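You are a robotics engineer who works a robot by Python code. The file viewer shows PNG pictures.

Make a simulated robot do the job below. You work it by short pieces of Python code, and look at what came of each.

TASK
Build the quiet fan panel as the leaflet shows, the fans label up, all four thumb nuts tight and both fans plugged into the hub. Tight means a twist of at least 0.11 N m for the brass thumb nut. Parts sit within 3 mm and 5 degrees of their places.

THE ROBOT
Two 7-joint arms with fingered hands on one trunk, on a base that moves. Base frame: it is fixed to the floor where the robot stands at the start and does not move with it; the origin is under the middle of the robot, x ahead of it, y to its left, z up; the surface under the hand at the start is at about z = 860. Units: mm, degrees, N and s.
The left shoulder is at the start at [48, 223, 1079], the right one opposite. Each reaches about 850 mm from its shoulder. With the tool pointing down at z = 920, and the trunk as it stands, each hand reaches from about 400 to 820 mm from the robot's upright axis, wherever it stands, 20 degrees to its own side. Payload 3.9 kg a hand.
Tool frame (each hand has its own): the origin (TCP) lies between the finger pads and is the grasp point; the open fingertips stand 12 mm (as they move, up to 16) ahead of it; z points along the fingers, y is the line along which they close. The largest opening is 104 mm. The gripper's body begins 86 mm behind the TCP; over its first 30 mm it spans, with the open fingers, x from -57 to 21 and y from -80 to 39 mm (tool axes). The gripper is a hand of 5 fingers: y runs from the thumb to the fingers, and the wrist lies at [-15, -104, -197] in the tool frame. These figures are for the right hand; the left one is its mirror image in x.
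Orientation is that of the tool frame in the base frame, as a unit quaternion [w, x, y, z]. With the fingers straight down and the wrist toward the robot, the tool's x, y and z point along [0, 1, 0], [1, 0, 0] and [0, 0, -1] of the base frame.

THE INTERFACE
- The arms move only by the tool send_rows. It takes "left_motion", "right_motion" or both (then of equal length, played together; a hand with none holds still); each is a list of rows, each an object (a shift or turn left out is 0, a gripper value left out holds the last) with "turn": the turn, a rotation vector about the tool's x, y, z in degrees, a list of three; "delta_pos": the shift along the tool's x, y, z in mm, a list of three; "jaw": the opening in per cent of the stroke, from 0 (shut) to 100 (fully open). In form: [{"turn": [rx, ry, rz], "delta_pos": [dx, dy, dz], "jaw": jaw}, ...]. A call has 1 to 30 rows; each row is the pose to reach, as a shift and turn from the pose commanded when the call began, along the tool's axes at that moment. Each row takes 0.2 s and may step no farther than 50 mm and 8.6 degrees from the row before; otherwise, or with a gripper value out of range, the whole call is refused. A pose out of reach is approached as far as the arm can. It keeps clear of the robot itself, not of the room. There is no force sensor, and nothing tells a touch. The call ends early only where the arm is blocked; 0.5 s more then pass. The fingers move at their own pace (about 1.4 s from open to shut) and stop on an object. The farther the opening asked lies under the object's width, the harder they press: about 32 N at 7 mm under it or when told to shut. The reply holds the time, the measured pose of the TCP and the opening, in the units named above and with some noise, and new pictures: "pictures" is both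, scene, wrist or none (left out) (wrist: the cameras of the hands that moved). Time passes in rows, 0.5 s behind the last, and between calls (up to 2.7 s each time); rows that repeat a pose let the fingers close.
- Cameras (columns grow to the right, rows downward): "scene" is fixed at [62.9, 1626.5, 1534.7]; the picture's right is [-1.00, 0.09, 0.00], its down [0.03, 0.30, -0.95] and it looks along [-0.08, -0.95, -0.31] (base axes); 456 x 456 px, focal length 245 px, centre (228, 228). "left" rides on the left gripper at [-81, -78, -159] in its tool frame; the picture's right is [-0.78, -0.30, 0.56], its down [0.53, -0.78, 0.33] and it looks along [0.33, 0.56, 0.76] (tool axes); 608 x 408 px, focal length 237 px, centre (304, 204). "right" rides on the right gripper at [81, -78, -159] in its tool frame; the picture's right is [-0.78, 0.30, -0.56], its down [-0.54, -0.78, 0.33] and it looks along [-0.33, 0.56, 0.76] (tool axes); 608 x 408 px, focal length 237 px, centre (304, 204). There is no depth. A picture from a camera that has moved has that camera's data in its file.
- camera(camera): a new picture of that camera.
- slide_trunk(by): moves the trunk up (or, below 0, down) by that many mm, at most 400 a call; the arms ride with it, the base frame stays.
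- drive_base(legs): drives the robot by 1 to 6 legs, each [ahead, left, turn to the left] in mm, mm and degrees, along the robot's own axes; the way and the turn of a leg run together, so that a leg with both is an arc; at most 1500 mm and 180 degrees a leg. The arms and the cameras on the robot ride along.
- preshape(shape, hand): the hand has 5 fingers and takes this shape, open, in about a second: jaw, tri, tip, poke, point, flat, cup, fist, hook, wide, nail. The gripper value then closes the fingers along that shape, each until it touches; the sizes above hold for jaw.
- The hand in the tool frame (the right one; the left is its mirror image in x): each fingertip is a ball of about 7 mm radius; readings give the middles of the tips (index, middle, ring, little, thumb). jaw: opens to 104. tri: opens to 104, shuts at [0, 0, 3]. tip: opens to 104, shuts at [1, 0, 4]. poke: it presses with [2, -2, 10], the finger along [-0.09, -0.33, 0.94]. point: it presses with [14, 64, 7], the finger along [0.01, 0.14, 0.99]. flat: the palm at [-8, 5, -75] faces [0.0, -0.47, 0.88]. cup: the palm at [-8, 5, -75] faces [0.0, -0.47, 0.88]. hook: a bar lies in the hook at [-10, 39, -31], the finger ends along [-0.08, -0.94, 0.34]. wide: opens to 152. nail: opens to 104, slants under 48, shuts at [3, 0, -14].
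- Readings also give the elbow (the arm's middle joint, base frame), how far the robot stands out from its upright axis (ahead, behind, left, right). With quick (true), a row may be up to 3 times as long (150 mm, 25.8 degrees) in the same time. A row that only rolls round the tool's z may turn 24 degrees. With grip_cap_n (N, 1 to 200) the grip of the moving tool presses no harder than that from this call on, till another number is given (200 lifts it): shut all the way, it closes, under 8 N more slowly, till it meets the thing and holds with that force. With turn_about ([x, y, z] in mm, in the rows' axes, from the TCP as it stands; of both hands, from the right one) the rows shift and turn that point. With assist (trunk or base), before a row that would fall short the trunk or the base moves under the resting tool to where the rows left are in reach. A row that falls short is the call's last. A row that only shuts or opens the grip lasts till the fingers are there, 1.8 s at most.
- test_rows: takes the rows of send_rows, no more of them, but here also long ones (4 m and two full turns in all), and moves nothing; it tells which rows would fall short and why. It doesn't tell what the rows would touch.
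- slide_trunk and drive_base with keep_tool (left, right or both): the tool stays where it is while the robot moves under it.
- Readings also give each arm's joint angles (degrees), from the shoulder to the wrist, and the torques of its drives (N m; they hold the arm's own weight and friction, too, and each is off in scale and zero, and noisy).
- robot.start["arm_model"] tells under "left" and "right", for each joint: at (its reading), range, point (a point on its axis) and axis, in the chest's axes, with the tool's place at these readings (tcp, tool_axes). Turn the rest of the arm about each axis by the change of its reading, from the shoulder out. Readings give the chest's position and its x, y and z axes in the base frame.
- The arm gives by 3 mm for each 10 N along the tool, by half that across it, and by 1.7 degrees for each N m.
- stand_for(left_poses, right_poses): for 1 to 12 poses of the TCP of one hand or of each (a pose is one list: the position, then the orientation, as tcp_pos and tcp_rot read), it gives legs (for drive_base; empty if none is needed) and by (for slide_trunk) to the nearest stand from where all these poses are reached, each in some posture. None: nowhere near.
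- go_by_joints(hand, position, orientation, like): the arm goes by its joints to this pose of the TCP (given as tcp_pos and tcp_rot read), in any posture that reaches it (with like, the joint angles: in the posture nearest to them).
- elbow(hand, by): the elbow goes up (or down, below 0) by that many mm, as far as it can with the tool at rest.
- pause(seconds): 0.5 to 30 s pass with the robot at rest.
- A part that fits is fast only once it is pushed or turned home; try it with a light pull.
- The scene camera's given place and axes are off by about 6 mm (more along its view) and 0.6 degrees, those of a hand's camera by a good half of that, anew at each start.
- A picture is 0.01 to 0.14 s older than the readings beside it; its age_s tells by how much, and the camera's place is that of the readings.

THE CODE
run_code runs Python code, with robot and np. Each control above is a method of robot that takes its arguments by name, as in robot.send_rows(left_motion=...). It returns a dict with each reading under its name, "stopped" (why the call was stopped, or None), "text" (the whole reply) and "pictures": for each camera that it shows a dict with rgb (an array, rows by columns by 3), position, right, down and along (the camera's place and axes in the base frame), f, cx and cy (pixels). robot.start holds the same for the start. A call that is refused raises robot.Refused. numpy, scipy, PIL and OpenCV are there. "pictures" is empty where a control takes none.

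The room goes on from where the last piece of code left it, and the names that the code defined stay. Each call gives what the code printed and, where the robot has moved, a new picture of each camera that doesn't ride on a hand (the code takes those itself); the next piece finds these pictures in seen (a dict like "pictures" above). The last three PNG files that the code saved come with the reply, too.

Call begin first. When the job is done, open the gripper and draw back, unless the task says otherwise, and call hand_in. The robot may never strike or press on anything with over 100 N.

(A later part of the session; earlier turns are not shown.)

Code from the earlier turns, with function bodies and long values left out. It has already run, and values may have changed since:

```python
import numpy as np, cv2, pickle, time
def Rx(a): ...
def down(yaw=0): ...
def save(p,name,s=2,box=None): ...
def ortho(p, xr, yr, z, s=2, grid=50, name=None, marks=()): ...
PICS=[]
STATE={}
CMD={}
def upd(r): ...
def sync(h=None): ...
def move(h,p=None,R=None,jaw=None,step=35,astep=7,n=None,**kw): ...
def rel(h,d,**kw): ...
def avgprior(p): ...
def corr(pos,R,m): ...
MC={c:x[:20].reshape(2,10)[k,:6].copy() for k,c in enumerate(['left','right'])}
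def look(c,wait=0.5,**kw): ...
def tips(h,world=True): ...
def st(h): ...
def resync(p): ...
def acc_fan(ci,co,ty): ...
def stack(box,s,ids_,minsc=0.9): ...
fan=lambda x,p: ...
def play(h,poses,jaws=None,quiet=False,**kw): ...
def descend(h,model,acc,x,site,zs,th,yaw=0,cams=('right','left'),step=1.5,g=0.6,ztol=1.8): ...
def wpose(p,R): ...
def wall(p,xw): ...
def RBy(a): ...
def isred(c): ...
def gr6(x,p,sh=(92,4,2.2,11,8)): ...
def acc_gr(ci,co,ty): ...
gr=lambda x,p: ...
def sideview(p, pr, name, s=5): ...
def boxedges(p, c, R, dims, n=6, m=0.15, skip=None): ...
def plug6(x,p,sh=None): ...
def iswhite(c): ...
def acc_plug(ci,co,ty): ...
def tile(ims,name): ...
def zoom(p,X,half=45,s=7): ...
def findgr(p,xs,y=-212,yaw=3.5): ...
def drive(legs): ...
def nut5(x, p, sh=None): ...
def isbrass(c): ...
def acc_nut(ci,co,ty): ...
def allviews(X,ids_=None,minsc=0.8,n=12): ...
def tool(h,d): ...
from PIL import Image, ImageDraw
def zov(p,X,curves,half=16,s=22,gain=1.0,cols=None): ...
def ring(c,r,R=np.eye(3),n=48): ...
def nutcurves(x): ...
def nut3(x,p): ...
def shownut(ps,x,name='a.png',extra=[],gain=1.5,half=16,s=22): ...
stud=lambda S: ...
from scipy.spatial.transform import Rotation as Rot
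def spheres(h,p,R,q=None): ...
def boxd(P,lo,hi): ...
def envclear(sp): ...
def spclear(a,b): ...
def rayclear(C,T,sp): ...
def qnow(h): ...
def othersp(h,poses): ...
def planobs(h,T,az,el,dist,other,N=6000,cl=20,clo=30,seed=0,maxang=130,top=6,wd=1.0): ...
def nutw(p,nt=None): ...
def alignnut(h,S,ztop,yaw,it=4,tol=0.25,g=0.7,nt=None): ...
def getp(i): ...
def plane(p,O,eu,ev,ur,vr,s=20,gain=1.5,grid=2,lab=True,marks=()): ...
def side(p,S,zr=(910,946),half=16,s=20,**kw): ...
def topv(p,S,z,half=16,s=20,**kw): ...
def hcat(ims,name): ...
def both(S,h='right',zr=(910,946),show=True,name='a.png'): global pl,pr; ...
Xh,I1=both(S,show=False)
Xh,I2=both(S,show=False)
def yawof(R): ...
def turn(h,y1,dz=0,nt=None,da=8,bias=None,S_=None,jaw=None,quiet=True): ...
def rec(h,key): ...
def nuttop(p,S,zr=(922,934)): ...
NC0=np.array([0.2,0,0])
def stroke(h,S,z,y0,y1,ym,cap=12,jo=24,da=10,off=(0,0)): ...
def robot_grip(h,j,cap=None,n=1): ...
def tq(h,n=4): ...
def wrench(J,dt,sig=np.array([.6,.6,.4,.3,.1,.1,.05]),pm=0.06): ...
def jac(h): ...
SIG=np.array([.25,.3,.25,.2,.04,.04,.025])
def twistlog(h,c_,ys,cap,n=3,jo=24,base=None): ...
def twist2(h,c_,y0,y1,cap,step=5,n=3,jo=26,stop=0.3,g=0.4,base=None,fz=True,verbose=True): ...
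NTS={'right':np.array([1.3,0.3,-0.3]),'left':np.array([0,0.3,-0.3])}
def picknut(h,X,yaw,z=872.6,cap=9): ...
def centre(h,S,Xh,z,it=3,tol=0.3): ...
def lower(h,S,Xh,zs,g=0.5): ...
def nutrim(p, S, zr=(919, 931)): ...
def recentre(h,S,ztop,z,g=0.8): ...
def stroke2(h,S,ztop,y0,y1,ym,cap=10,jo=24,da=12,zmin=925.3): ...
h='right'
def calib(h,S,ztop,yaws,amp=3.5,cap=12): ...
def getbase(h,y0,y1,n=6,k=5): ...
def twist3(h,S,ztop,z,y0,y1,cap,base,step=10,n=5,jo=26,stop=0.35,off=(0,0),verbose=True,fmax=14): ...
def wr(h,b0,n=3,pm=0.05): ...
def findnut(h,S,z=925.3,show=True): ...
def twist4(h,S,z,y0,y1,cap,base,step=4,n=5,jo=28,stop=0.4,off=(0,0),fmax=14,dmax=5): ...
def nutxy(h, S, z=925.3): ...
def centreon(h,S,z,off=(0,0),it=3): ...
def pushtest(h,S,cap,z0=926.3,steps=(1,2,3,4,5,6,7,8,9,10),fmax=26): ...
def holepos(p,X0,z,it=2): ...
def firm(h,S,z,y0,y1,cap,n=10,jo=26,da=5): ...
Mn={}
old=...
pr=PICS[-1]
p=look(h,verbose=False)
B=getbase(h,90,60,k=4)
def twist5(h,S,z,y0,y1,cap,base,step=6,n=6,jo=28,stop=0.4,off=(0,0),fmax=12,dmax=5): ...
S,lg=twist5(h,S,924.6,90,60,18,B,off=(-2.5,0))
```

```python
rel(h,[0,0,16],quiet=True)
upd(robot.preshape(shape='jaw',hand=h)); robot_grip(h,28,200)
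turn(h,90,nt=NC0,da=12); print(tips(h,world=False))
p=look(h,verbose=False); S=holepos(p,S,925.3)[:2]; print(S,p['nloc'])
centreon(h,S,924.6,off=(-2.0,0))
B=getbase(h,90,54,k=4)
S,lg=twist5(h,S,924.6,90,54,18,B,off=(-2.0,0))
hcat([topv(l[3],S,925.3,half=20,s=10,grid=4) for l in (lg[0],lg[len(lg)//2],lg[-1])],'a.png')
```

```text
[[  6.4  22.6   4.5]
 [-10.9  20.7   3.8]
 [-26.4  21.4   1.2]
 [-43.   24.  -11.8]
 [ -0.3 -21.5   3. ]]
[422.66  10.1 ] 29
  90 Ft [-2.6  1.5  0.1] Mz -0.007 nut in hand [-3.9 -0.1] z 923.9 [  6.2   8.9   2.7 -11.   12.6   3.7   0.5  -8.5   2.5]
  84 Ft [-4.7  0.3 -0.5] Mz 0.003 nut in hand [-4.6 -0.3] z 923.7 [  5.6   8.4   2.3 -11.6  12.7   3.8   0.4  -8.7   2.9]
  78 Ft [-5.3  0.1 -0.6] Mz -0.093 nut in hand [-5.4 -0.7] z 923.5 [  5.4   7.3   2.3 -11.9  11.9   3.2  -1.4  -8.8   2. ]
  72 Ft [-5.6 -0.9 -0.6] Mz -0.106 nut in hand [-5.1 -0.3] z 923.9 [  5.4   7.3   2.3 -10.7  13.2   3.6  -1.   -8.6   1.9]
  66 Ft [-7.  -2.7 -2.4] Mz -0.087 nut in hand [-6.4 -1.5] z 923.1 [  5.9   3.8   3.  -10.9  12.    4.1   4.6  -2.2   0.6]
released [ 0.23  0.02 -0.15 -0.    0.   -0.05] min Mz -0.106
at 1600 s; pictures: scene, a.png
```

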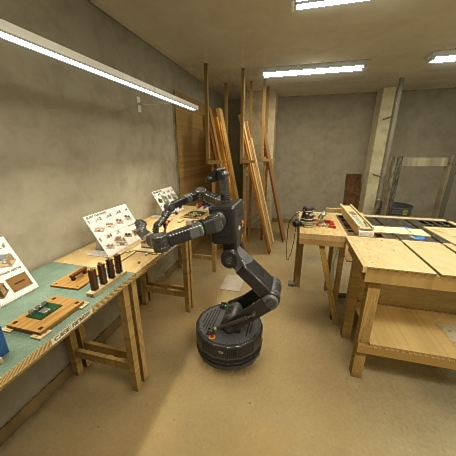

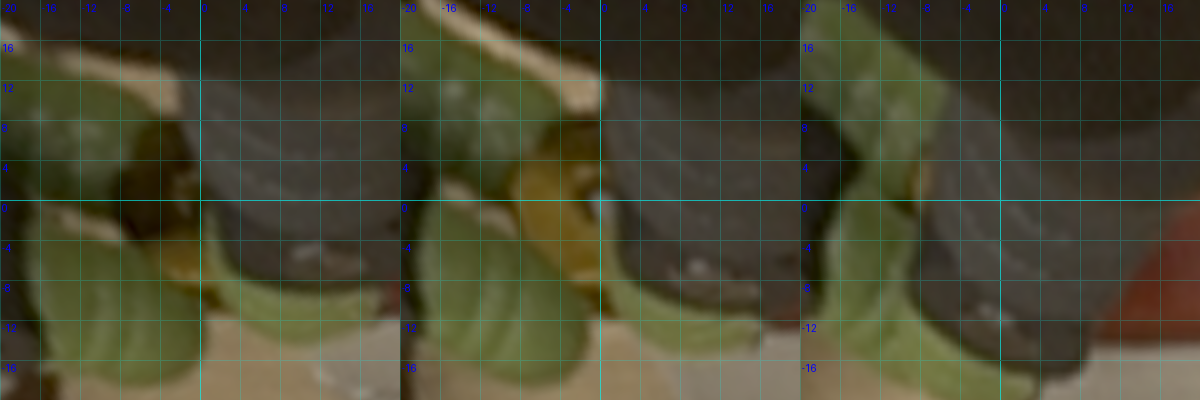

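```python
def twist6(h,S,z,y0,y1,cap,base,step=4,n=5,jo=28,stop=0.4,off=(0,0),fmax=10,dmax=3.5,gx=0.5,jaw=0):
    bf=lambda y: base[0]*y*y+base[1]*y+base[2]
    if abs(yawof(CMD[h][1])-y0)>0.5: turn(h,y0+4,nt=NC0,da=12); turn(h,y0,nt=NC0)
    p=look(h,verbose=False); S1=holepos(p,S,925.3)[:2]
    if np.linalg.norm(S1-S)<3.5: S=S1
    centreon(h,S,z,off); c0=CMD[h][0].copy()
    robot_grip(h,jaw,cap,n=2); log=[]; tipm=STATE[h+'_shape'] in('tip','nail'); sx=0
    for y in np.arange(y0,y1-0.1,-step):
        if y!=y0: move(h,c0+down(y)[:,0]*sx,down(y),quiet=True,astep=8)
        t=tq(h,n).mean(0); w,sd=wrench(jac(h),t-bf(y),SIG,0.05); T=tips(h,world=False)
        p=look(h,wait=0,verbose=False); R=p['Rt']; S2=holepos(p,S,925.3)[:2]
        if np.linalg.norm(S2-S)>3.5: S2=S
        dd=(p['pt']+p['Rt']@NTS[h]*[1,1,0])[:2]-S2
        mz=w[5]+(dd[0]*w[1]-dd[1]*w[0])/1000; log.append((y,mz,np.hypot(*w[:2]),p)); Ft=R.T@w[:3]; nh=(-R.T@np.r_[dd,0])[:2]
        print('%4.0f'%y,'Ft',Ft.round(1),'Mz %.3f'%mz,'nut in hand',nh.round(1),'sx %.1f'%sx,'z %.1f'%p['pt'][2],T[[0,4]].ravel() if tipm else T[[0,1,4]].ravel())
        sx=np.clip(sx+gx*(nh[0]-off[0]),-6,6)
        if mz<-stop or T[4,1]>-7 or T[0,1]<2 or np.hypot(*w[:2])>fmax or np.hypot(*dd)>dmax+np.hypot(*off): break
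    robot_grip(h,jo)
    t=tq(h,n).mean(0); w_=wrench(jac(h),t-bf(y),SIG,0.05)[0]; print('released',w_.round(2),'min Mz %.3f'%min(l[1] for l in log))
    move(h,c0,CMD[h][1],quiet=True)
    return S,log
rel(h,[0,0,16],quiet=True)
upd(robot.preshape(shape='tip',hand=h)); robot_grip(h,28,200)
turn(h,60,nt=NC0,da=12)
p=look(h,verbose=False); S=holepos(p,S,925.3)[:2]; print(S,p['nloc'])
centreon(h,S,924.8)
B=getbase(h,60,28,k=4,n=8)
S,lg=twist6(h,S,924.8,60,28,24,B,gx=1.0)
hcat([topv(l[3],S,925.3,half=20,s=10,grid=4) for l in (lg[0],lg[len(lg)//2],lg[-1])],'a.png')
```

```text
[422.76  10.92] 109
  60 Ft [ 0.9 -0.3 -0.9] Mz 0.064 nut in hand [ 0.5 -0.2] sx 0.0 z 925.1 [  1.5  13.3   3.8   1.1 -13.1   2.9]
  56 Ft [ 1.1 -0.6  0.6] Mz -0.011 nut in hand [ 0.3 -0.2] sx 0.5 z 924.9 [  1.5  13.3   3.8   0.7 -12.8   2.1]
  52 Ft [ 1.1  0.9 -0.9] Mz -0.041 nut in hand [ 0.7 -0.7] sx 0.7 z 925.3 [  0.9  12.    3.4   1.2 -13.8   3.1]
  48 Ft [0.9 1.4 0.4] Mz -0.065 nut in hand [ 0.8 -0.5] sx 1.5 z 925.0 [  1.1  12.6   4.6   0.7 -12.5   3.3]
  44 Ft [-6.  -9.2 -0.6] Mz -0.011 nut in hand [-6.1 -5.2] sx 2.3 z 926.5 [ 2.5  4.2  1.1 11.2  9.1 -5.7]
released [ 0.41  0.28 -0.82  0.01  0.01  0.  ] min Mz -0.065
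at 1655 s; pictures: scene, a.png
```

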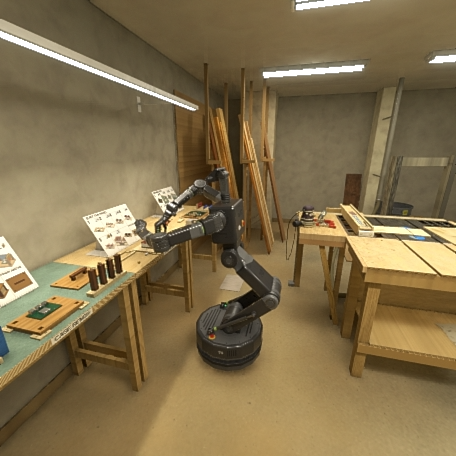

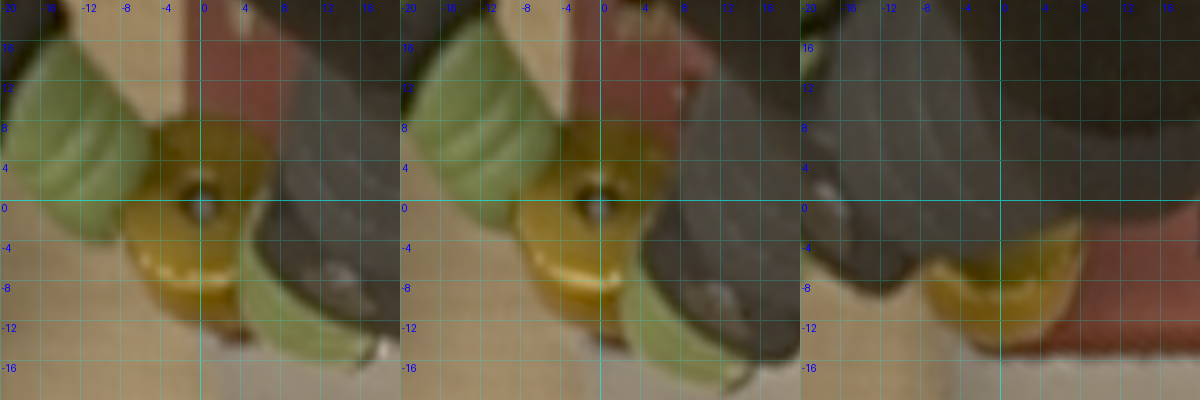

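```python
def twist7(h,S,z,y0,y1,cap,base,step=4,n=5,jo=28,stop=0.4,off=(0,0),fmax=10,dmax=3.5,gx=0.0,jaw=0,push=1.5,tilt=0,obs=True):
    o='left' if h=='right' else 'right'
    bf=lambda y: base[0]*y*y+base[1]*y+base[2]
    Rf=lambda y: down(y)@Rx(tilt)
    move(h,CMD[h][0],Rf(y0),quiet=True,astep=8)
    p=look(h,verbose=False); S1=holepos(p,S,925.3)[:2]
    if np.linalg.norm(S1-S)<3.5: S=S1
    centreon(h,S,z,off); c0=CMD[h][0].copy()
    robot_grip(h,jaw,cap,n=1); log=[]; tipm=STATE[h+'_shape'] in('tip','nail'); sx=0
    for y in np.arange(y0,y1-0.1,-step):
        move(h,c0+down(y)[:,0]*sx-[0,0,push],Rf(y),quiet=True,astep=8)
        t=tq(h,n).mean(0); w,sd=wrench(jac(h),t-bf(y),SIG,0.05); T=tips(h,world=False)
        p=look(h,wait=0,verbose=False); R=p['Rt']; S2=holepos(p,S,925.3)[:2]; po=look(o,wait=0,verbose=False) if obs else None
        if np.linalg.norm(S2-S)>3.5: S2=S
        dd=(p['pt']+p['Rt']@NTS[h]*[1,1,0])[:2]-S2
        mz=w[5]+(dd[0]*w[1]-dd[1]*w[0])/1000; log.append((y,mz,np.hypot(*w[:2]),p,po)); Ft=R.T@w[:3]; nh=(-R.T@np.r_[dd,0])[:2]
        print('%4.0f'%y,'Ft',Ft.round(1),'Mz %.3f'%mz,'nut in hand',nh.round(1),'sx %.1f'%sx,'z %.1f'%p['pt'][2],T[[0,4]].ravel() if tipm else T[[0,1,4]].ravel())
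        sx=np.clip(sx+gx*(nh[0]-off[0]),-6,6)
        if mz<-stop or T[4,1]>-7 or T[0,1]<2 or np.hypot(*w[:2])>fmax or np.hypot(*dd)>dmax+np.hypot(*off): break
    robot_grip(h,jo); move(h,c0,CMD[h][1],quiet=True)
    t=tq(h,n).mean(0); w_=wrench(jac(h),t-bf(y),SIG,0.05)[0]; print('released',w_.round(2),'min Mz %.3f'%min(l[1] for l in log))
    return S,log
def sheet(lg,S,name='a.png',k=6):
    idx=np.unique(np.linspace(0,len(lg)-1,min(k,len(lg))).round().astype(int))
    ims=[side(lg[i][4],S,zr=(908,944),half=26,s=11,grid=4)[0] for i in idx]
    W,H=ims[0].size; T=Image.new('RGB',(3*W,((len(ims)+2)//3)*H))
    for j,im in enumerate(ims): T.paste(im,((j%3)*W,(j//3)*H))
    T.save(name)
B=getbase(h,50,18,k=4,n=8)
S,lg=twist7(h,S,924.0,50,18,24,B,gx=0.5)
sheet(lg,S)
```

```text
50 Ft [-0.7 -0.   1.7] Mz -0.030 nut in hand [-0.1 -0.6] sx 0.0 z 922.9 [  1.   12.5   3.7   0.1 -12.8   2.6]
  46 Ft [-1.1  0.8  1.3] Mz -0.107 nut in hand [-0.1 -0.3] sx -0.0 z 923.2 [  0.8  13.4   3.9  -0.9 -13.6   1.2]
  42 Ft [ -4.3 -12.8  -1.4] Mz 0.005 nut in hand [-3.3 -3. ] sx -0.1 z 924.1 [ 0.6  8.4  3.2 11.3 10.4 -5.1]
released [ 0.77  0.41 -0.78 -0.01 -0.   -0.03] min Mz -0.107
at 1697 s; pictures: scene, a.png
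```

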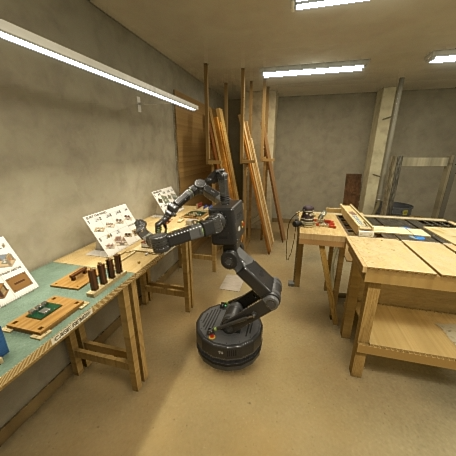

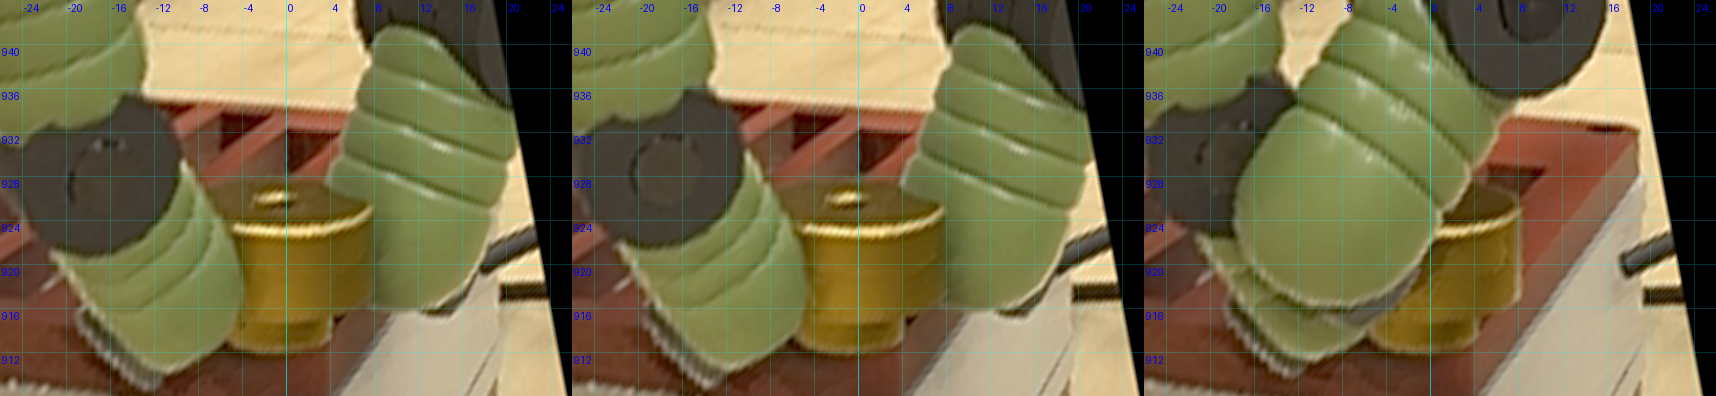

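```python
rel(h,[0,0,16],quiet=True)
upd(robot.preshape(shape='tri',hand=h)); robot_grip(h,27,200)
turn(h,100,nt=NC0,da=12)
p=look(h,verbose=False); S=holepos(p,S,925.3)[:2]; print(S,p['nloc'])
centreon(h,S,924.8,off=(1,0))
B=getbase(h,100,52,k=5,n=8)
for cap,ox in ((20,1.0),(20,2.0)):
    print(cap,ox)
    S,lg=twist7(h,S,924.6,100,52,cap,B,step=8,n=8,gx=0.6,off=(ox,0),push=0.3,obs=False)
```

```text
[421.24  10.62] 21
20 1.0
 100 Ft [0.  0.5 1. ] Mz 0.026 nut in hand [ 1.3 -0.7] sx 0.0 z 924.1 [  8.4  11.1   2.5  -9.1   9.9   4.1  -0.5 -13.1   2.3]
  92 Ft [3.2 0.6 0.7] Mz 0.009 nut in hand [2.  1.7] sx 0.2 z 923.9 [ 11.4  10.9   4.2 -10.1   6.9   3.1   0.8 -10.9   2. ]
  84 Ft [ 5.3  0.  -0.3] Mz -0.022 nut in hand [3.3 0.5] sx 0.8 z 924.0 [ 11.7  10.1   3.4  -8.8   7.    4.2   0.3 -11.9   3.1]
  76 Ft [ 6.1 -1.3 -0.5] Mz -0.104 nut in hand [ 3.2 -0.3] sx 2.2 z 924.3 [ 10.2  10.9   2.7  -9.3   7.7   3.6  -0.5 -11.4   2.5]
  68 Ft [ 5.1 -7.9 -1.8] Mz 0.023 nut in hand [-4.5 -5.8] sx 3.5 z 924.1 [ 7.1  7.   1.3 -8.8  7.   3.1 11.9  3.4 -3. ]
released [ 0.18  0.31 -0.24 -0.01 -0.    0.01] min Mz -0.104
20 2.0
 100 Ft [3.5 0.9 0.7] Mz 0.022 nut in hand [2.8 0.4] sx 0.0 z 924.5 [  7.   12.3   3.5  -8.3   7.5   3.4   2.1 -12.4   2.8]
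  92 Ft [3.2 1.2 0.5] Mz -0.041 nut in hand [ 2.4 -0.1] sx 0.5 z 924.4 [  9.8   9.9   4.3  -7.7   8.5   3.9   0.  -13.3   3.1]
  84 Ft [3.3 1.7 1.1] Mz -0.018 nut in hand [ 2.1 -0.2] sx 0.7 z 924.7 [  7.5  11.4   5.2  -9.1   8.1   3.1  -0.3 -11.4   2.6]
  76 Ft [ 6.4  0.9 -0.2] Mz 0.014 nut in hand [ 4.3 -0.1] sx 0.8 z 924.8 [  7.1  12.7   4.   -8.1   6.    2.8   0.2 -12.1   3.2]
  68 Ft [ 7.2  1.  -0.6] Mz -0.013 nut in hand [3.5 0.7] sx 2.2 z 924.8 [ 12.8   9.4   3.5  -9.3   8.2   2.8  -1.4 -11.8   2.6]
  60 Ft [ 9.5 -0.  -0. ] Mz -0.059 nut in hand [4.3 1. ] sx 3.1 z 924.4 [  6.4  13.4   5.   -9.3   4.9   2.1   0.6 -11.3   1.9]
  52 Ft [11.7 -0.5 -0.6] Mz 0.032 nut in hand [4.  0.7] sx 4.5 z 924.2 [ 3.  14.1  4.4 -8.4  3.4  1.7 -3.  -9.6  2.1]
released [ 0.68  0.28 -0.49  0.    0.    0.  ] min Mz -0.059
at 1814 s; pictures: scene
```

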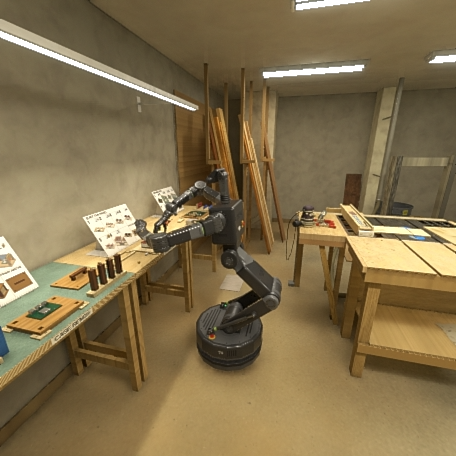

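```python
rel(h,[0,0,16],quiet=True)
robot_grip(h,5,200); turn(h,45,nt=NC0,da=12); T=tips(h,world=False); print(T[[0,1,4]])
def circum(T):
    a,b,c_=T[0,:2],T[1,:2],T[4,:2]
    A=2*np.array([a-b,a-c_]); r=np.array([a@a-b@b,a@a-c_@c_]); o=np.linalg.solve(A,r); return o,np.linalg.norm(a-o)
o_,r_=circum(T); print(o_,r_)
S,po,ph=nutxy(h,S); S2=holepos(ph,S,925.3)[:2]; print(S,S2)
hcat([side(po,S,zr=(908,948),half=26,s=11,grid=4)[0],topv(ph,S,925.3,half=20,s=11,grid=4)],'a.png')
```

```text
[[ 8.6  8.7  4.5]
 [-9.5  8.8  4.5]
 [-1.3 -9.6  3. ]]
[-0.49  1.79] 11.417716298687386
[422.63  11.89] [421.93  13.81]
at 1817 s; pictures: scene, a.png
```

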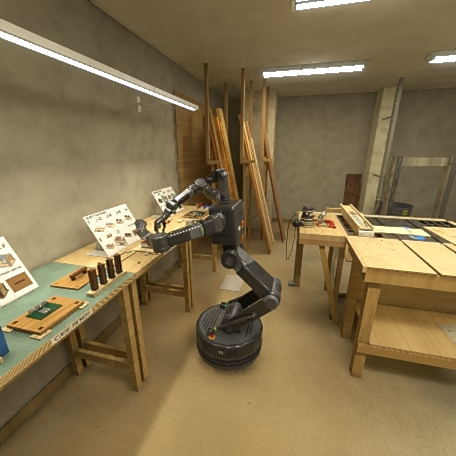

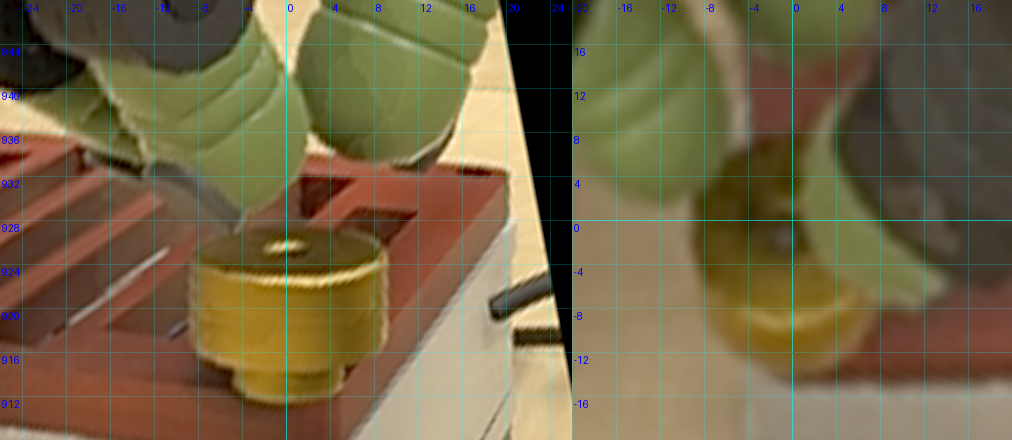

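```python
S=np.array([422.3,12.0])
def presstwist(h,S,y0,y1,base,F=20,step=6,n=6,zc=935.0,obs=True,dmax=17,g=0.3):
    o='left' if h=='right' else 'right'
    bf=lambda y: base[0]*y*y+base[1]*y+base[2]
    T=tips(h,world=False); o_,r_=circum(T); off=(o_[0],o_[1]-0.3); nt=np.array([o_[0],o_[1],0])
    centreon(h,S,zc+1.5,off); c0=CMD[h][0]+CMD[h][1]@nt; log=[]
    def meas_(y,d,n):
        t=tq(h,n).mean(0); w,sd=wrench(jac(h),t-bf(y),SIG,0.1); T=tips(h,world=False)
        p=look(h,wait=0,verbose=False); R=p['Rt']; po=look(o,wait=0,verbose=False) if obs else None
        dd=(p['pt']+p['Rt']@NTS[h]*[1,1,0])[:2]-S; mz=w[5]+(dd[0]*w[1]-dd[1]*w[0])/1000
        print('%4.0f d %.0f'%(y,d),'Ft',(R.T@w[:3]).round(1),'Mz %.3f'%mz,'nut in hand',(-R.T@np.r_[dd,0])[:2].round(1),'z %.1f'%p['pt'][2],T[[0,1,4]].ravel())
        log.append((y,mz,w,p,po)); return w,p
    d=0
    while d<dmax:
        d+=4 if d<8 else 2.5; move(h,c0-[0,0,d]-down(y0)@nt,down(y0),quiet=True,step=3); w,p=meas_(y0,d,2)
        if -w[2]>F or p['pt'][2]<928: break
    if p['pt'][2]>=928:
        for y in np.arange(y0,y1-0.1,-step):
            move(h,c0-[0,0,d]-down(y)@nt,down(y),quiet=True,astep=8); w,p=meas_(y,d,n)
            if p['pt'][2]<927 or np.hypot(*w[:2])>12: break
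    move(h,c0+[0,0,3]-CMD[h][1]@nt,CMD[h][1],quiet=True,step=5)
    return log
move(h,[CMD[h][0][0],CMD[h][0][1],938],down(45),quiet=True)
B=getbase(h,45,9,k=4,n=8)
lg=presstwist(h,S,45,9,B,F=18)
sheet(lg,S)
```

```text
45 d 4 Ft [ 0.9 -1.   6.7] Mz -0.116 nut in hand [-0.1 -0. ] z 935.3 [  8.6   8.7   4.5  -9.6   8.8   3.4  -0.1 -11.4   3.3]
  45 d 8 Ft [-0.  -1.1 10. ] Mz -0.105 nut in hand [-0.3  0.5] z 935.1 [  8.6   8.7   4.5  -9.    9.3   2.6  -0.1 -11.4   3.3]
  45 d 10 Ft [ 0.4 -0.1 15.2] Mz -0.111 nut in hand [-0.2  0.1] z 934.9 [  8.6   8.7   4.5  -8.9   8.4   2.9  -0.1 -11.4   3.3]
!! right None err [ 2.91  1.2  11.85] [ 0.52 -0.82 -0.09]
time_s: 1847.6
left_tcp_pos: [548.4, -93.0, 993.5]
left_tcp_rot: [0.371, 0.868, 0.025, 0.328]
left_finger_gap: 0.1
left_shape: tri
left_fingertips: [[-7.6, -3.7, 2.0], [10.1, -4.6, -1.1], [24.4, -3.8, -64.5], [36.0, -5.2, -70.9], [0.1, 7.3, -2.4]]
left_joint angles: [81.3, 48.3, -84.5, 90.9, 23.7, 7
Traceback (most recent call last):
  File "code157", line 25, in <module>
    lg=presstwist(h,S,45,9,B,F=18)
  File "code157", line 15, in presstwist
    d+=4 if d<8 else 2.5; move(h,c0-[0,0,d]-down(y0)@nt,down(y0),quiet=True,step=3); w,p=meas_(y0,d,2)
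                          ~~~~^^^^^^^^^^^^^^^^^^^^^^^^^^^^^^^^^^^^^^^^^^^^^^^^^^^^^
  File "code48", line 12, in play
    print('!!',h,r['stopped'],'err',e,a); print(r['text'][:300]); sync(h); raise RuntimeError('move fell short')
                                                                           ^^^^^^^^^^^^^^^^^^^^^^^^^^^^^^^^^^^^^
RuntimeError: move fell short
at 1848 s; pictures: scene
```

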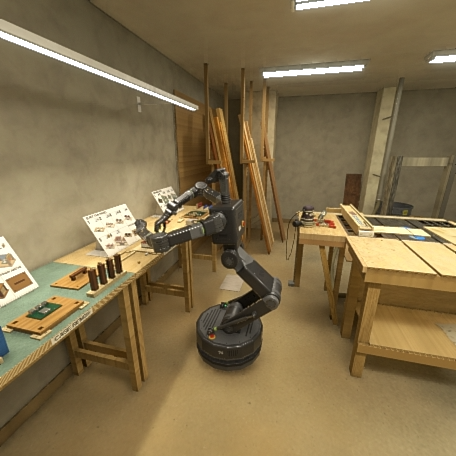

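```python
print(CMD[h][0]); rel_ok=True
r=robot.send_rows(right_motion=[{'delta_pos':[0,0,-8]},{'delta_pos':[0,0,-16]},{'delta_pos':[0,0,-20]}]); upd(r)
sync(h); st(h)
p=look(h); print(p['pt'],CMD[h][0]); resync(p); print(CMD[h][0],np.degrees(CMD[h][1][:2,2]),yawof(CMD[h][1]))
import dis
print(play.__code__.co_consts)
```

```text
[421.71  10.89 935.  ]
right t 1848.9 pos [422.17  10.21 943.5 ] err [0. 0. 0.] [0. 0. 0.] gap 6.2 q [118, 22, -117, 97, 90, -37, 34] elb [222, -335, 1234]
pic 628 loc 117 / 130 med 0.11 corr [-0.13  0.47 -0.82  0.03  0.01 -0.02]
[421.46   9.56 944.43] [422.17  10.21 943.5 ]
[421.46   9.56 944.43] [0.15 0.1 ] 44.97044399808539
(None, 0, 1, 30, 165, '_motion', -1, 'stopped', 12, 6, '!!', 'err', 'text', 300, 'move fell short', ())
at 1849 s; pictures: scene
```

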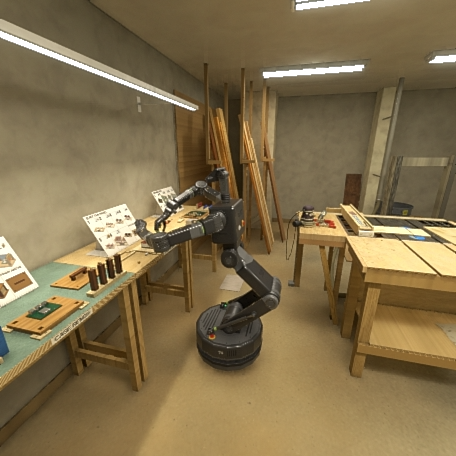

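```python
def rawplay(h,poses,jaw=None):
    p0,R0=CMD[h]; rows=[]
    for p_,R_ in poses:
        row={'delta_pos':[float(v) for v in R0.T@(np.array(p_)-p0)],'turn':[float(v) for v in np.degrees(Rot.from_matrix(R0.T@R_).as_rotvec())]}
        if jaw is not None: row['jaw']=jaw
        rows.append(row)
    r=robot.send_rows(**{h+'_motion':rows}); upd(r); CMD[h]=(np.array(poses[-1][0],float),poses[-1][1])
    if r['stopped']: print('STOPPED',r['stopped']); raise RuntimeError('stopped')
    return r
def presstwist(h,S,y0,y1,base,ds=(6,10,14),step=6,n=6,zc=935.0,obs=True,Fmax=32):
    o='left' if h=='right' else 'right'
    bf=lambda y: base[0]*y*y+base[1]*y+base[2]
    T=tips(h,world=False); o_,r_=circum(T); off=(o_[0],o_[1]-0.8); nt=np.array([o_[0],o_[1]-0.5,0])
    if abs(yawof(CMD[h][1])-y0)>0.5: turn(h,y0,nt=nt,da=12)
    centreon(h,S,zc+2,off); c0=CMD[h][0]+CMD[h][1]@nt-[0,0,2]; log=[]
    def meas_(y,d,n):
        t=tq(h,n).mean(0); w,sd=wrench(jac(h),t-bf(y),SIG,0.1); T=tips(h,world=False)
        p=look(h,wait=0,verbose=False); R=p['Rt']; po=look(o,wait=0,verbose=False) if obs else None
        dd=(p['pt']+p['Rt']@NTS[h]*[1,1,0])[:2]-S; mz=w[5]+(dd[0]*w[1]-dd[1]*w[0])/1000
        print('%4.0f d %.0f'%(y,d),'Ft',(R.T@w[:3]).round(1),'Mz %.3f'%mz,'nut in hand',(-R.T@np.r_[dd,0])[:2].round(1),'z %.1f'%p['pt'][2],T[[0,1,4]].ravel())
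        log.append((y,mz,w,p,po)); return w,p
    for d in ds:
        rawplay(h,[(c0-[0,0,d+2*k]-down(y0)@nt,down(y0)) for k in (-1,0)]); w,p=meas_(y0,d,3 if d!=ds[-1] else n)
        if -w[2]>Fmax or p['pt'][2]<929: break
    if p['pt'][2]>=929:
        for y in np.arange(y0-step,y1-0.1,-step):
            rawplay(h,[(c0-[0,0,d]-down(y+k)@nt,down(y+k)) for k in (step/2,0)]); w,p=meas_(y,d,n)
            if p['pt'][2]<928 or np.hypot(*w[:2])>12: break
    R=CMD[h][1]; rawplay(h,[(c0+[0,0,z_]-R@nt,R) for z_ in (-d/2,0,4)])
    return log
move(h,[S[0]-1,S[1]-1,940],down(45),quiet=True)
B=getbase(h,45,9,k=4,n=8)
lg=presstwist(h,S,45,9,B)
sheet(lg,S)
```

```text
45 d 6 Ft [ 1.  -0.2  6.7] Mz 0.039 nut in hand [-0.3 -0.4] z 932.6 [  9.2   9.4   3.9  -8.6   9.6   4.    0.1 -10.9   2.9]
  45 d 10 Ft [ 0.3  1.4 13.4] Mz 0.006 nut in hand [-0.3 -0.3] z 931.8 [  9.6  10.1   3.9  -8.6   9.6   4.    0.  -11.4   3.1]
  45 d 14 Ft [ 1.1  1.7 18.3] Mz -0.048 nut in hand [ 0.3 -0.4] z 923.6 [ 10.2  11.3   3.2  -9.   10.2   3.7   1.3 -14.1   2.6]
at 1885 s; pictures: scene, a.png
```

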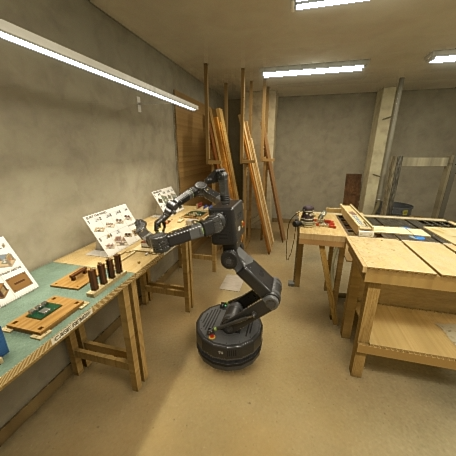

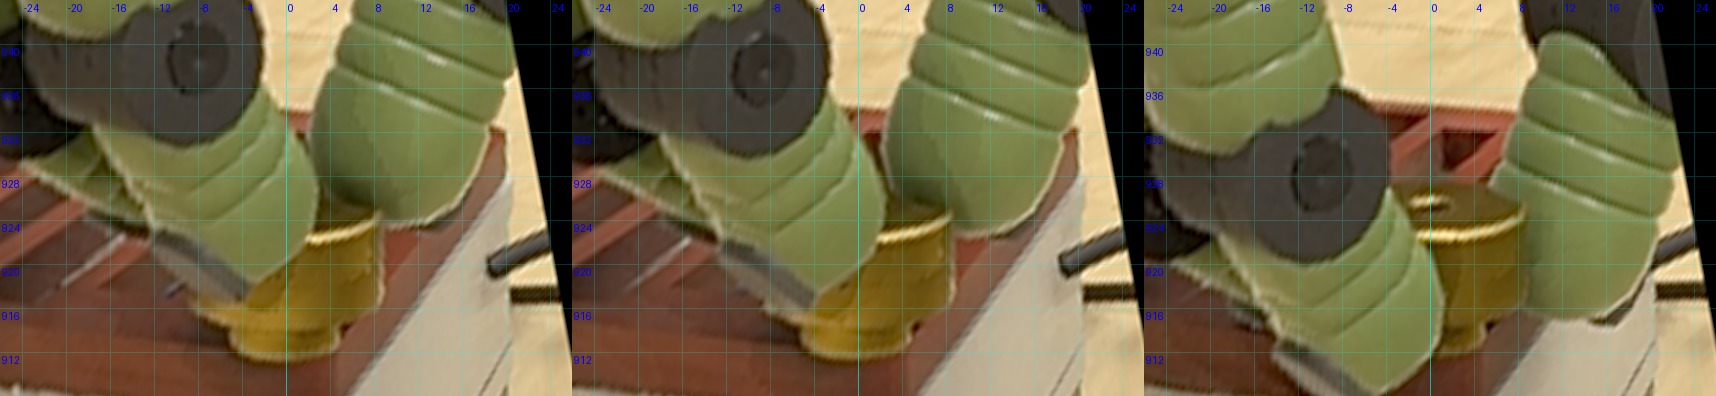

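```python
def twist8(h,S,z,y0,y1,jaw,base,cap=200,step=8,n=6,jo=27,stop=0.4,off=(0,0),sh=(0,0,0),fmax=14,dmax=4.5,quiet=False):
    bf=lambda y: base[0]*y*y+base[1]*y+base[2]
    if abs(yawof(CMD[h][1])-y0)>0.5: turn(h,y0,nt=NC0,da=12)
    p=look(h,verbose=False); S1=holepos(p,S,925.3)[:2]
    if np.linalg.norm(S1-S)<3.5: S=S1
    centreon(h,S,z,off); c0=CMD[h][0].copy()
    robot_grip(h,jaw,cap,n=1); log=[]; tipm=STATE[h+'_shape'] in('tip','nail')
    for y in np.arange(y0,y1-0.1,-step):
        move(h,c0+down(y)@np.array(sh,float),down(y),quiet=True,astep=4)
        t=tq(h,n).mean(0); w,sd=wrench(jac(h),t-bf(y),SIG,0.05); T=tips(h,world=False)
        p=look(h,wait=0,verbose=False); R=p['Rt']; S2=holepos(p,S,925.3)[:2]
        if np.linalg.norm(S2-S)>3.5: S2=S
        dd=(p['pt']+p['Rt']@NTS[h]*[1,1,0])[:2]-S2
        mz=w[5]+(dd[0]*w[1]-dd[1]*w[0])/1000; log.append((y,mz,np.hypot(*w[:2]),p,None)); Ft=R.T@w[:3]; nh=(-R.T@np.r_[dd,0])[:2]
        if not quiet: print('%4.0f'%y,'Ft',Ft.round(1),'Mz %.3f'%mz,'nut in hand',nh.round(1),'z %.1f'%p['pt'][2],'gap',STATE[h+'_finger_gap'],T[[0,4]].ravel() if tipm else T[[0,1,4]].ravel())
        if mz<-stop or T[4,1]>-7 or T[0,1]<2 or np.hypot(*w[:2])>fmax or np.hypot(*dd)>dmax+np.hypot(*off): break
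    move(h,c0,CMD[h][1],jaw=jo,quiet=True); robot_grip(h,jo)
    t=tq(h,n).mean(0); w_=wrench(jac(h),t-bf(y),SIG,0.05)[0]; print('released',w_.round(2),'Mz',np.round([l[1] for l in log],2))
    return S,log
robot_grip(h,27,200)
move(h,[S[0]-1,S[1]-1,940],down(90),quiet=True,astep=8)
p=look(h,verbose=False); S=holepos(p,S,925.3)[:2]; print(S,p['nloc'])
centreon(h,S,925.0)
B=getbase(h,90,42,k=5,n=8)
for jaw,sh in ((6,(0,0,0)),(4,(0,0,0)),(4,(0,-4,0))):
    print('jaw',jaw,sh); S,lg=twist8(h,S,925.0,90,42,jaw,B,sh=sh)
```

```text
[423.52  15.17] 30
!! right None err [-1.41 -0.88 12.23] [-0.6   0.13 -0.39]
time_s: 1892.5
left_tcp_pos: [548.4, -94.3, 993.7]
left_tcp_rot: [0.372, 0.868, 0.027, 0.329]
left_finger_gap: 0.1
left_shape: tri
left_fingertips: [[-7.6, -3.7, 2.0], [10.1, -4.6, -1.1], [24.4, -3.8, -64.5], [36.0, -5.2, -70.9], [0.1, 7.3, -2.4]]
left_joint angles: [82.2, 48.6, -84.7, 91.4, 23.8, 7
Traceback (most recent call last):
  File "code160", line 23, in <module>
    centreon(h,S,925.0)
    ~~~~~~~~^^^^^^^^^^^
  File "code147", line 14, in centreon
    move(h,CMD[h][0]+(0.75 if np.abs(e).max()<3 else 0.97)*e,CMD[h][1],step=5,quiet=True)
    ~~~~^^^^^^^^^^^^^^^^^^^^^^^^^^^^^^^^^^^^^^^^^^^^^^^^^^^^^^^^^^^^^^^^^^^^^^^^^^^^^^^^^
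  File "code48", line 12, in play
    print('!!',h,r['stopped'],'err',e,a); print(r['text'][:300]); sync(h); raise RuntimeError('move fell short')
                                                                           ^^^^^^^^^^^^^^^^^^^^^^^^^^^^^^^^^^^^^
RuntimeError: move fell short
at 1892 s; pictures: scene
```

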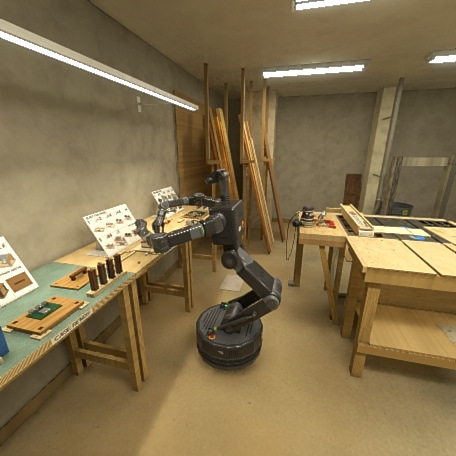

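```python
def recover(h,d=22):
    r=robot.send_rows(**{h+'_motion':[{'delta_pos':[float(v) for v in CMD[h][1].T@np.array([0,0,z_])]} for z_ in (d/3,2*d/3,d)]}); upd(r); sync(h)
    p=look(h); resync(p); return p
print(tips(h,world=False)[[0,1,4]],STATE['right_finger_gap'])
pr=recover(h); pl=look('left')
S=np.array([422.3,11.8])
hcat([side(pl,S,zr=(908,948),half=26,s=11,grid=4)[0],topv(pr,S,925.3,half=24,s=11,grid=4),topv(PICS[-4],S,925.3,half=24,s=11,grid=4)],'a.png')
```

```text
[[  8.   20.7   3.5]
 [ -7.8  22.5   4. ]
 [  2.1 -23.    2.2]] 29.8
pic 642 loc 30 / 35 med 0.12 corr [-0.59  0.37  0.49 -0.01  0.03  0.07]
pic 643 loc 79 / 83 med 0.1 corr [-0.08 -0.17 -0.21 -0.02  0.06 -0.01]
at 1895 s; pictures: scene, a.png
```

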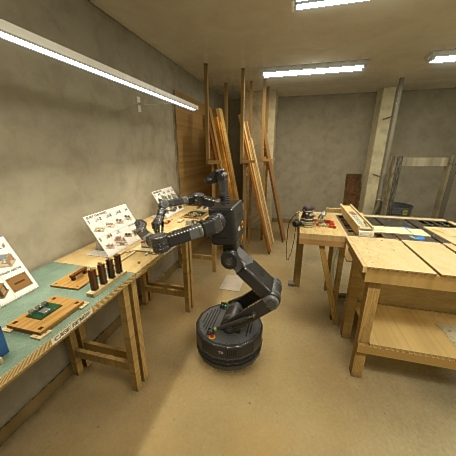

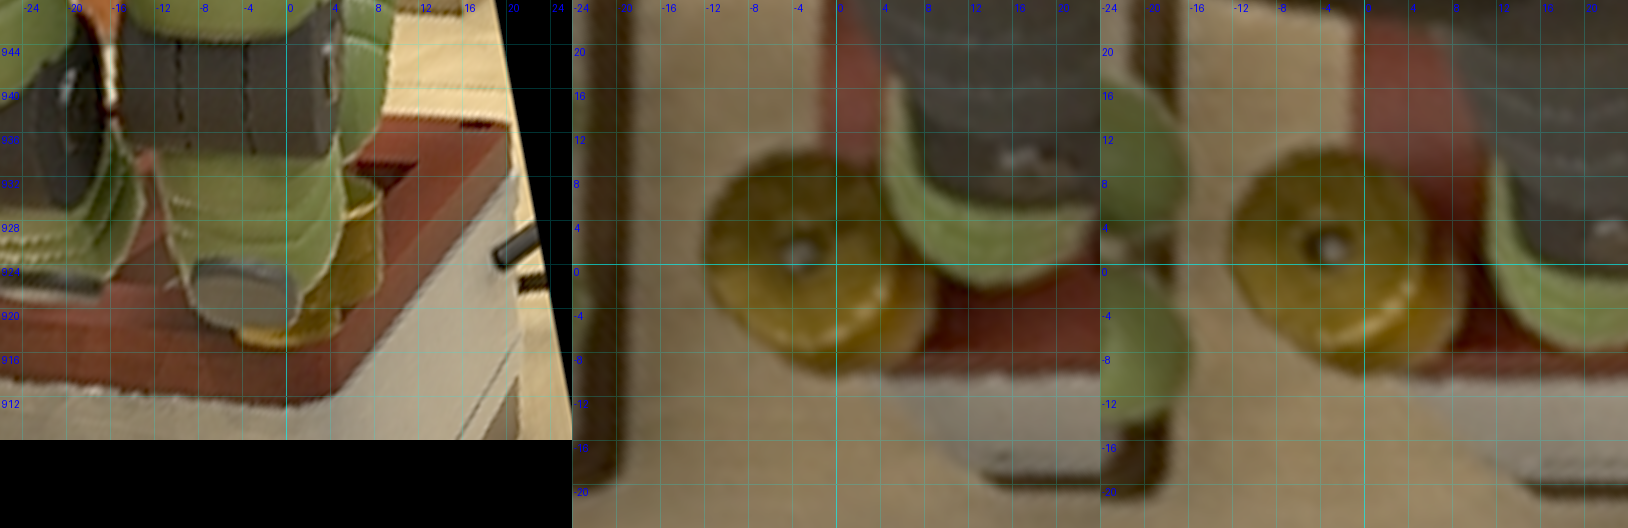

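```python
rel(h,[0,0,20],quiet=True)
move(h,[440,-60,1010],down(30),quiet=True,astep=8)
pr=look('right'); pl=look('left')
save(pr,'r.png'); save(pl,'l.png')
ortho(pr,(340,600),(-170,240),872.3,s=3,grid=20,name='a.png')
```

```text
pic 644 loc 127 / 135 med 0.11 corr [-0.05  0.45 -0.49  0.01  0.12  0.03]
pic 645 loc 77 / 83 med 0.1 corr [-0.19 -0.68 -1.05  0.04  0.08 -0.05]
at 1899 s; pictures: scene, r.png, l.png, a.png
```

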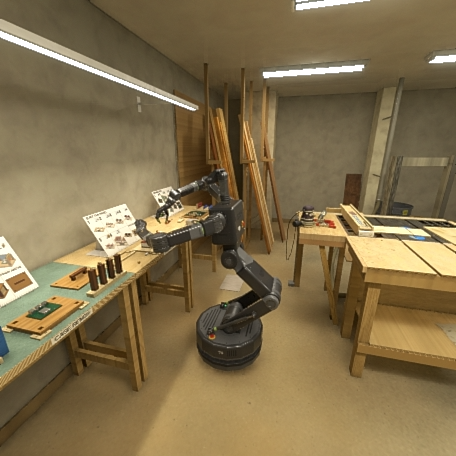

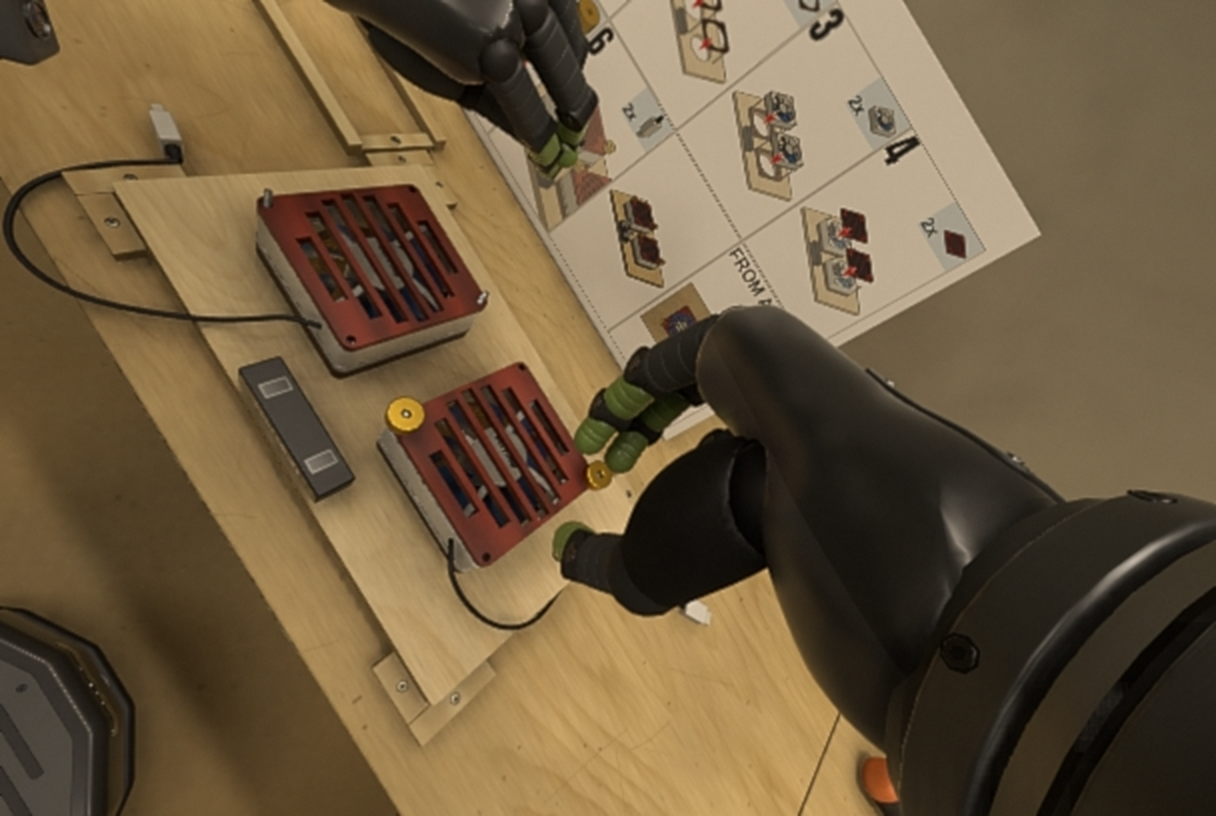

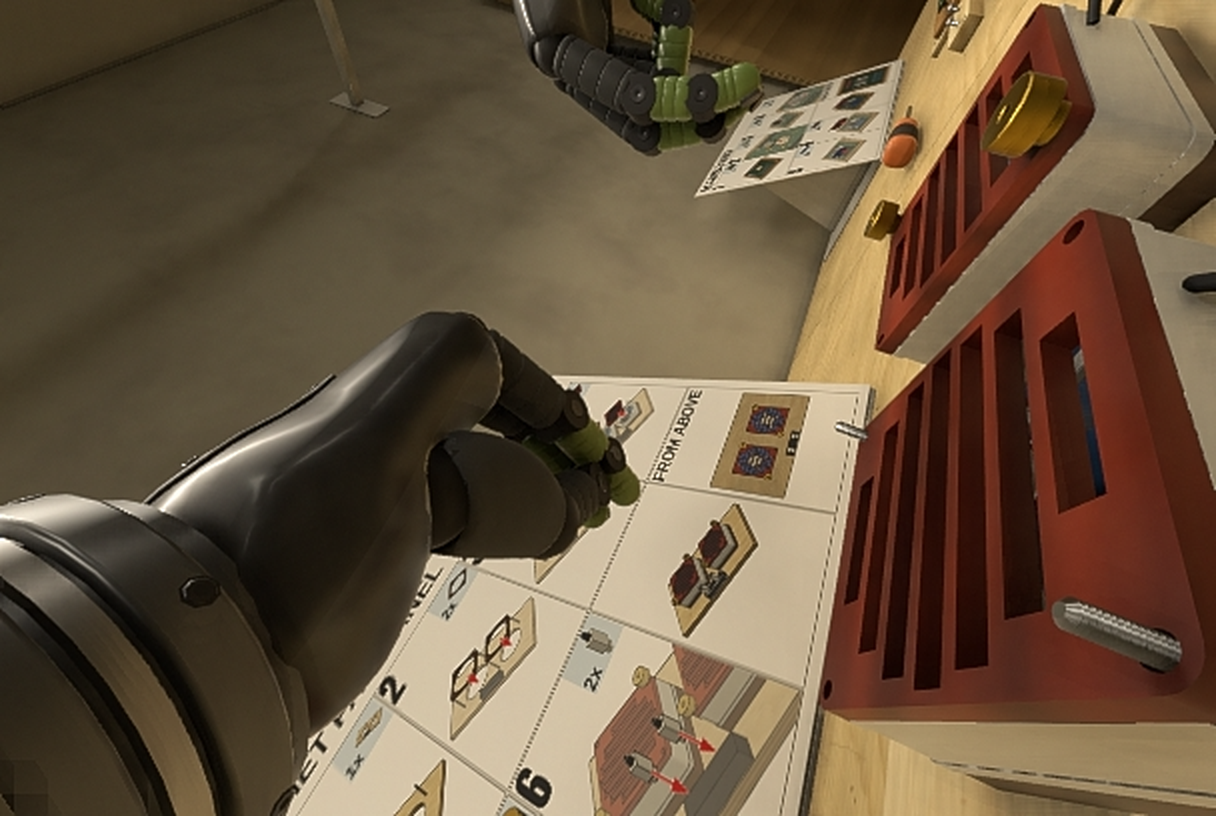

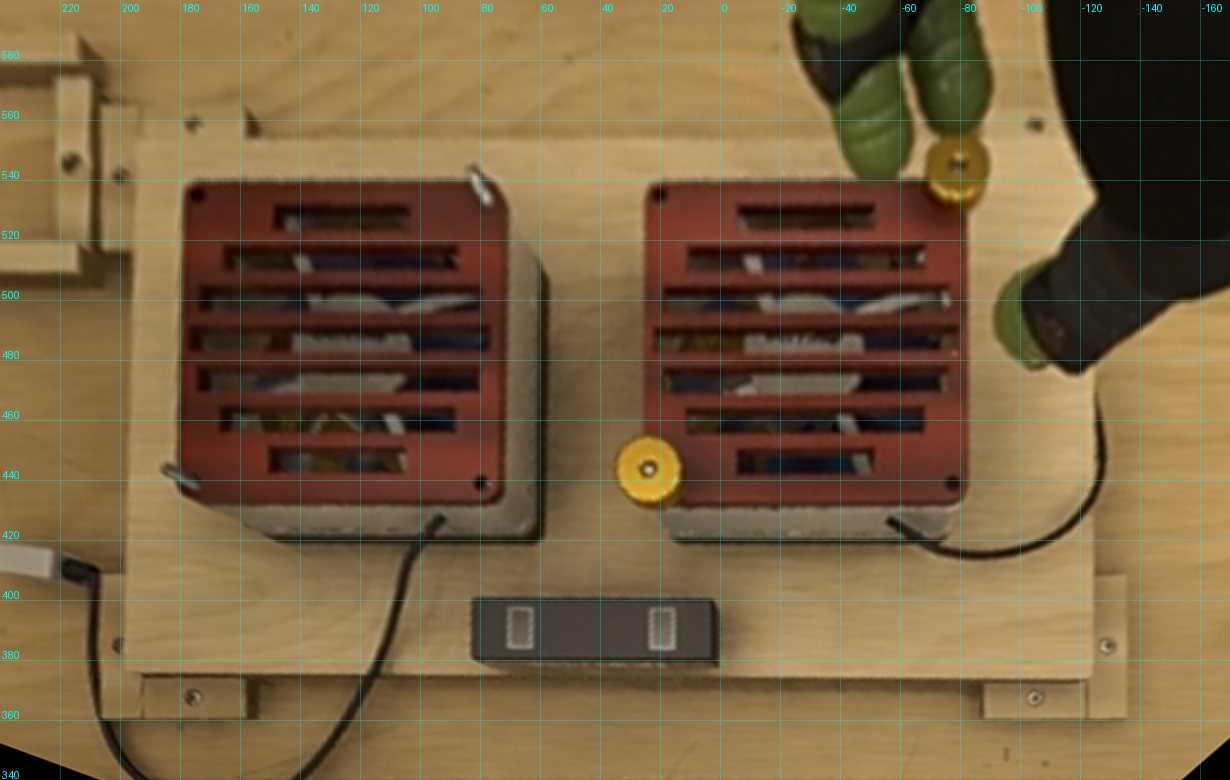

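```python
ims=[zoom(pr,X_,28,9) for X_ in ([375,196,870],[375,-124,870])]
tile(ims,'a.png')
old=[q for q in PICS if q.get('cam')=='right' and 'pt' in q and q['pt'][2]>960 and q['id']<300 and q['nloc']>80]
print([(q['id'],q['pt'].round(0)) for q in old[-8:]])
q=old[-1]
I1=plane(pr,[0,0,868],[0,-1,0],[1,0,0],(-215,-150),(355,420),s=8,grid=5); I2=plane(pr,[0,0,868],[0,-1,0],[1,0,0],(80,145),(355,420),s=8,grid=5)
hcat([I1,I2],'b.png')
```

```text
Traceback (most recent call last):
  File "code163", line 3, in <module>
    old=[q for q in PICS if q.get('cam')=='right' and 'pt' in q and q['pt'][2]>960 and q['id']<300 and q['nloc']>80]
                                                                                                       ~^^^^^^^^
KeyError: 'nloc'
at 1899 s; pictures: a.png
```

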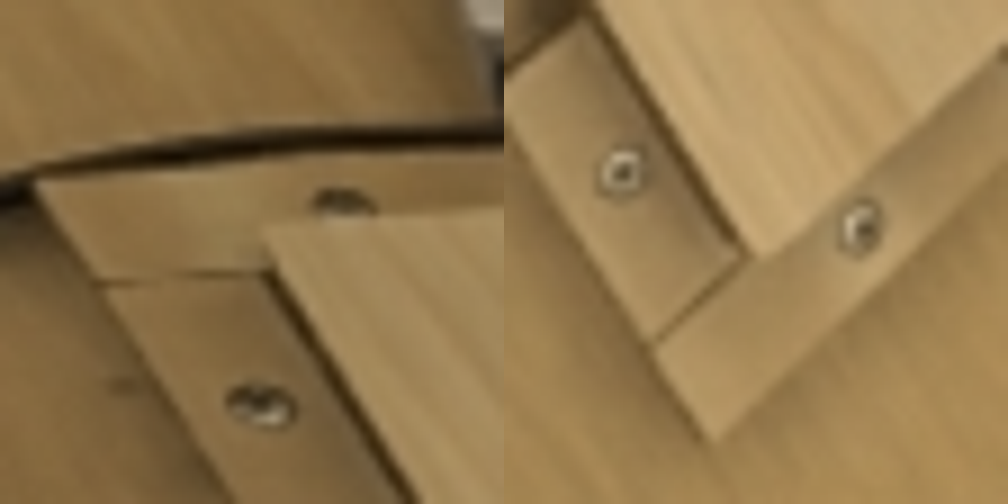

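```python
P1=pr
move('left',CMD['left'][0]+[-30,40,70],CMD['left'][1],quiet=True)
move('left',[470,200,1030],down(-30),quiet=True,astep=7)
P2=look('left')
move(h,[400,-60,960],down(20),quiet=True,astep=8)
P3=look('right')
save(P2,'l.png'); save(P3,'r.png')
print(P2['position'],P3['position'],STATE['left_elbow'])
```

```text
pic 646 loc 180 / 186 med 0.08 corr [-0.57 -0.53 -0.53 -0.04  0.05  0.  ]
pic 647 loc 110 / 117 med 0.1 corr [-0.14  0.66 -0.59 -0.03 -0.05 -0.  ]
[ 357.13  169.2  1186.94] [ 300.87  -15.91 1115.66] [291.6, 375.0, 1227.1]
at 1906 s; pictures: scene, l.png, r.png
```

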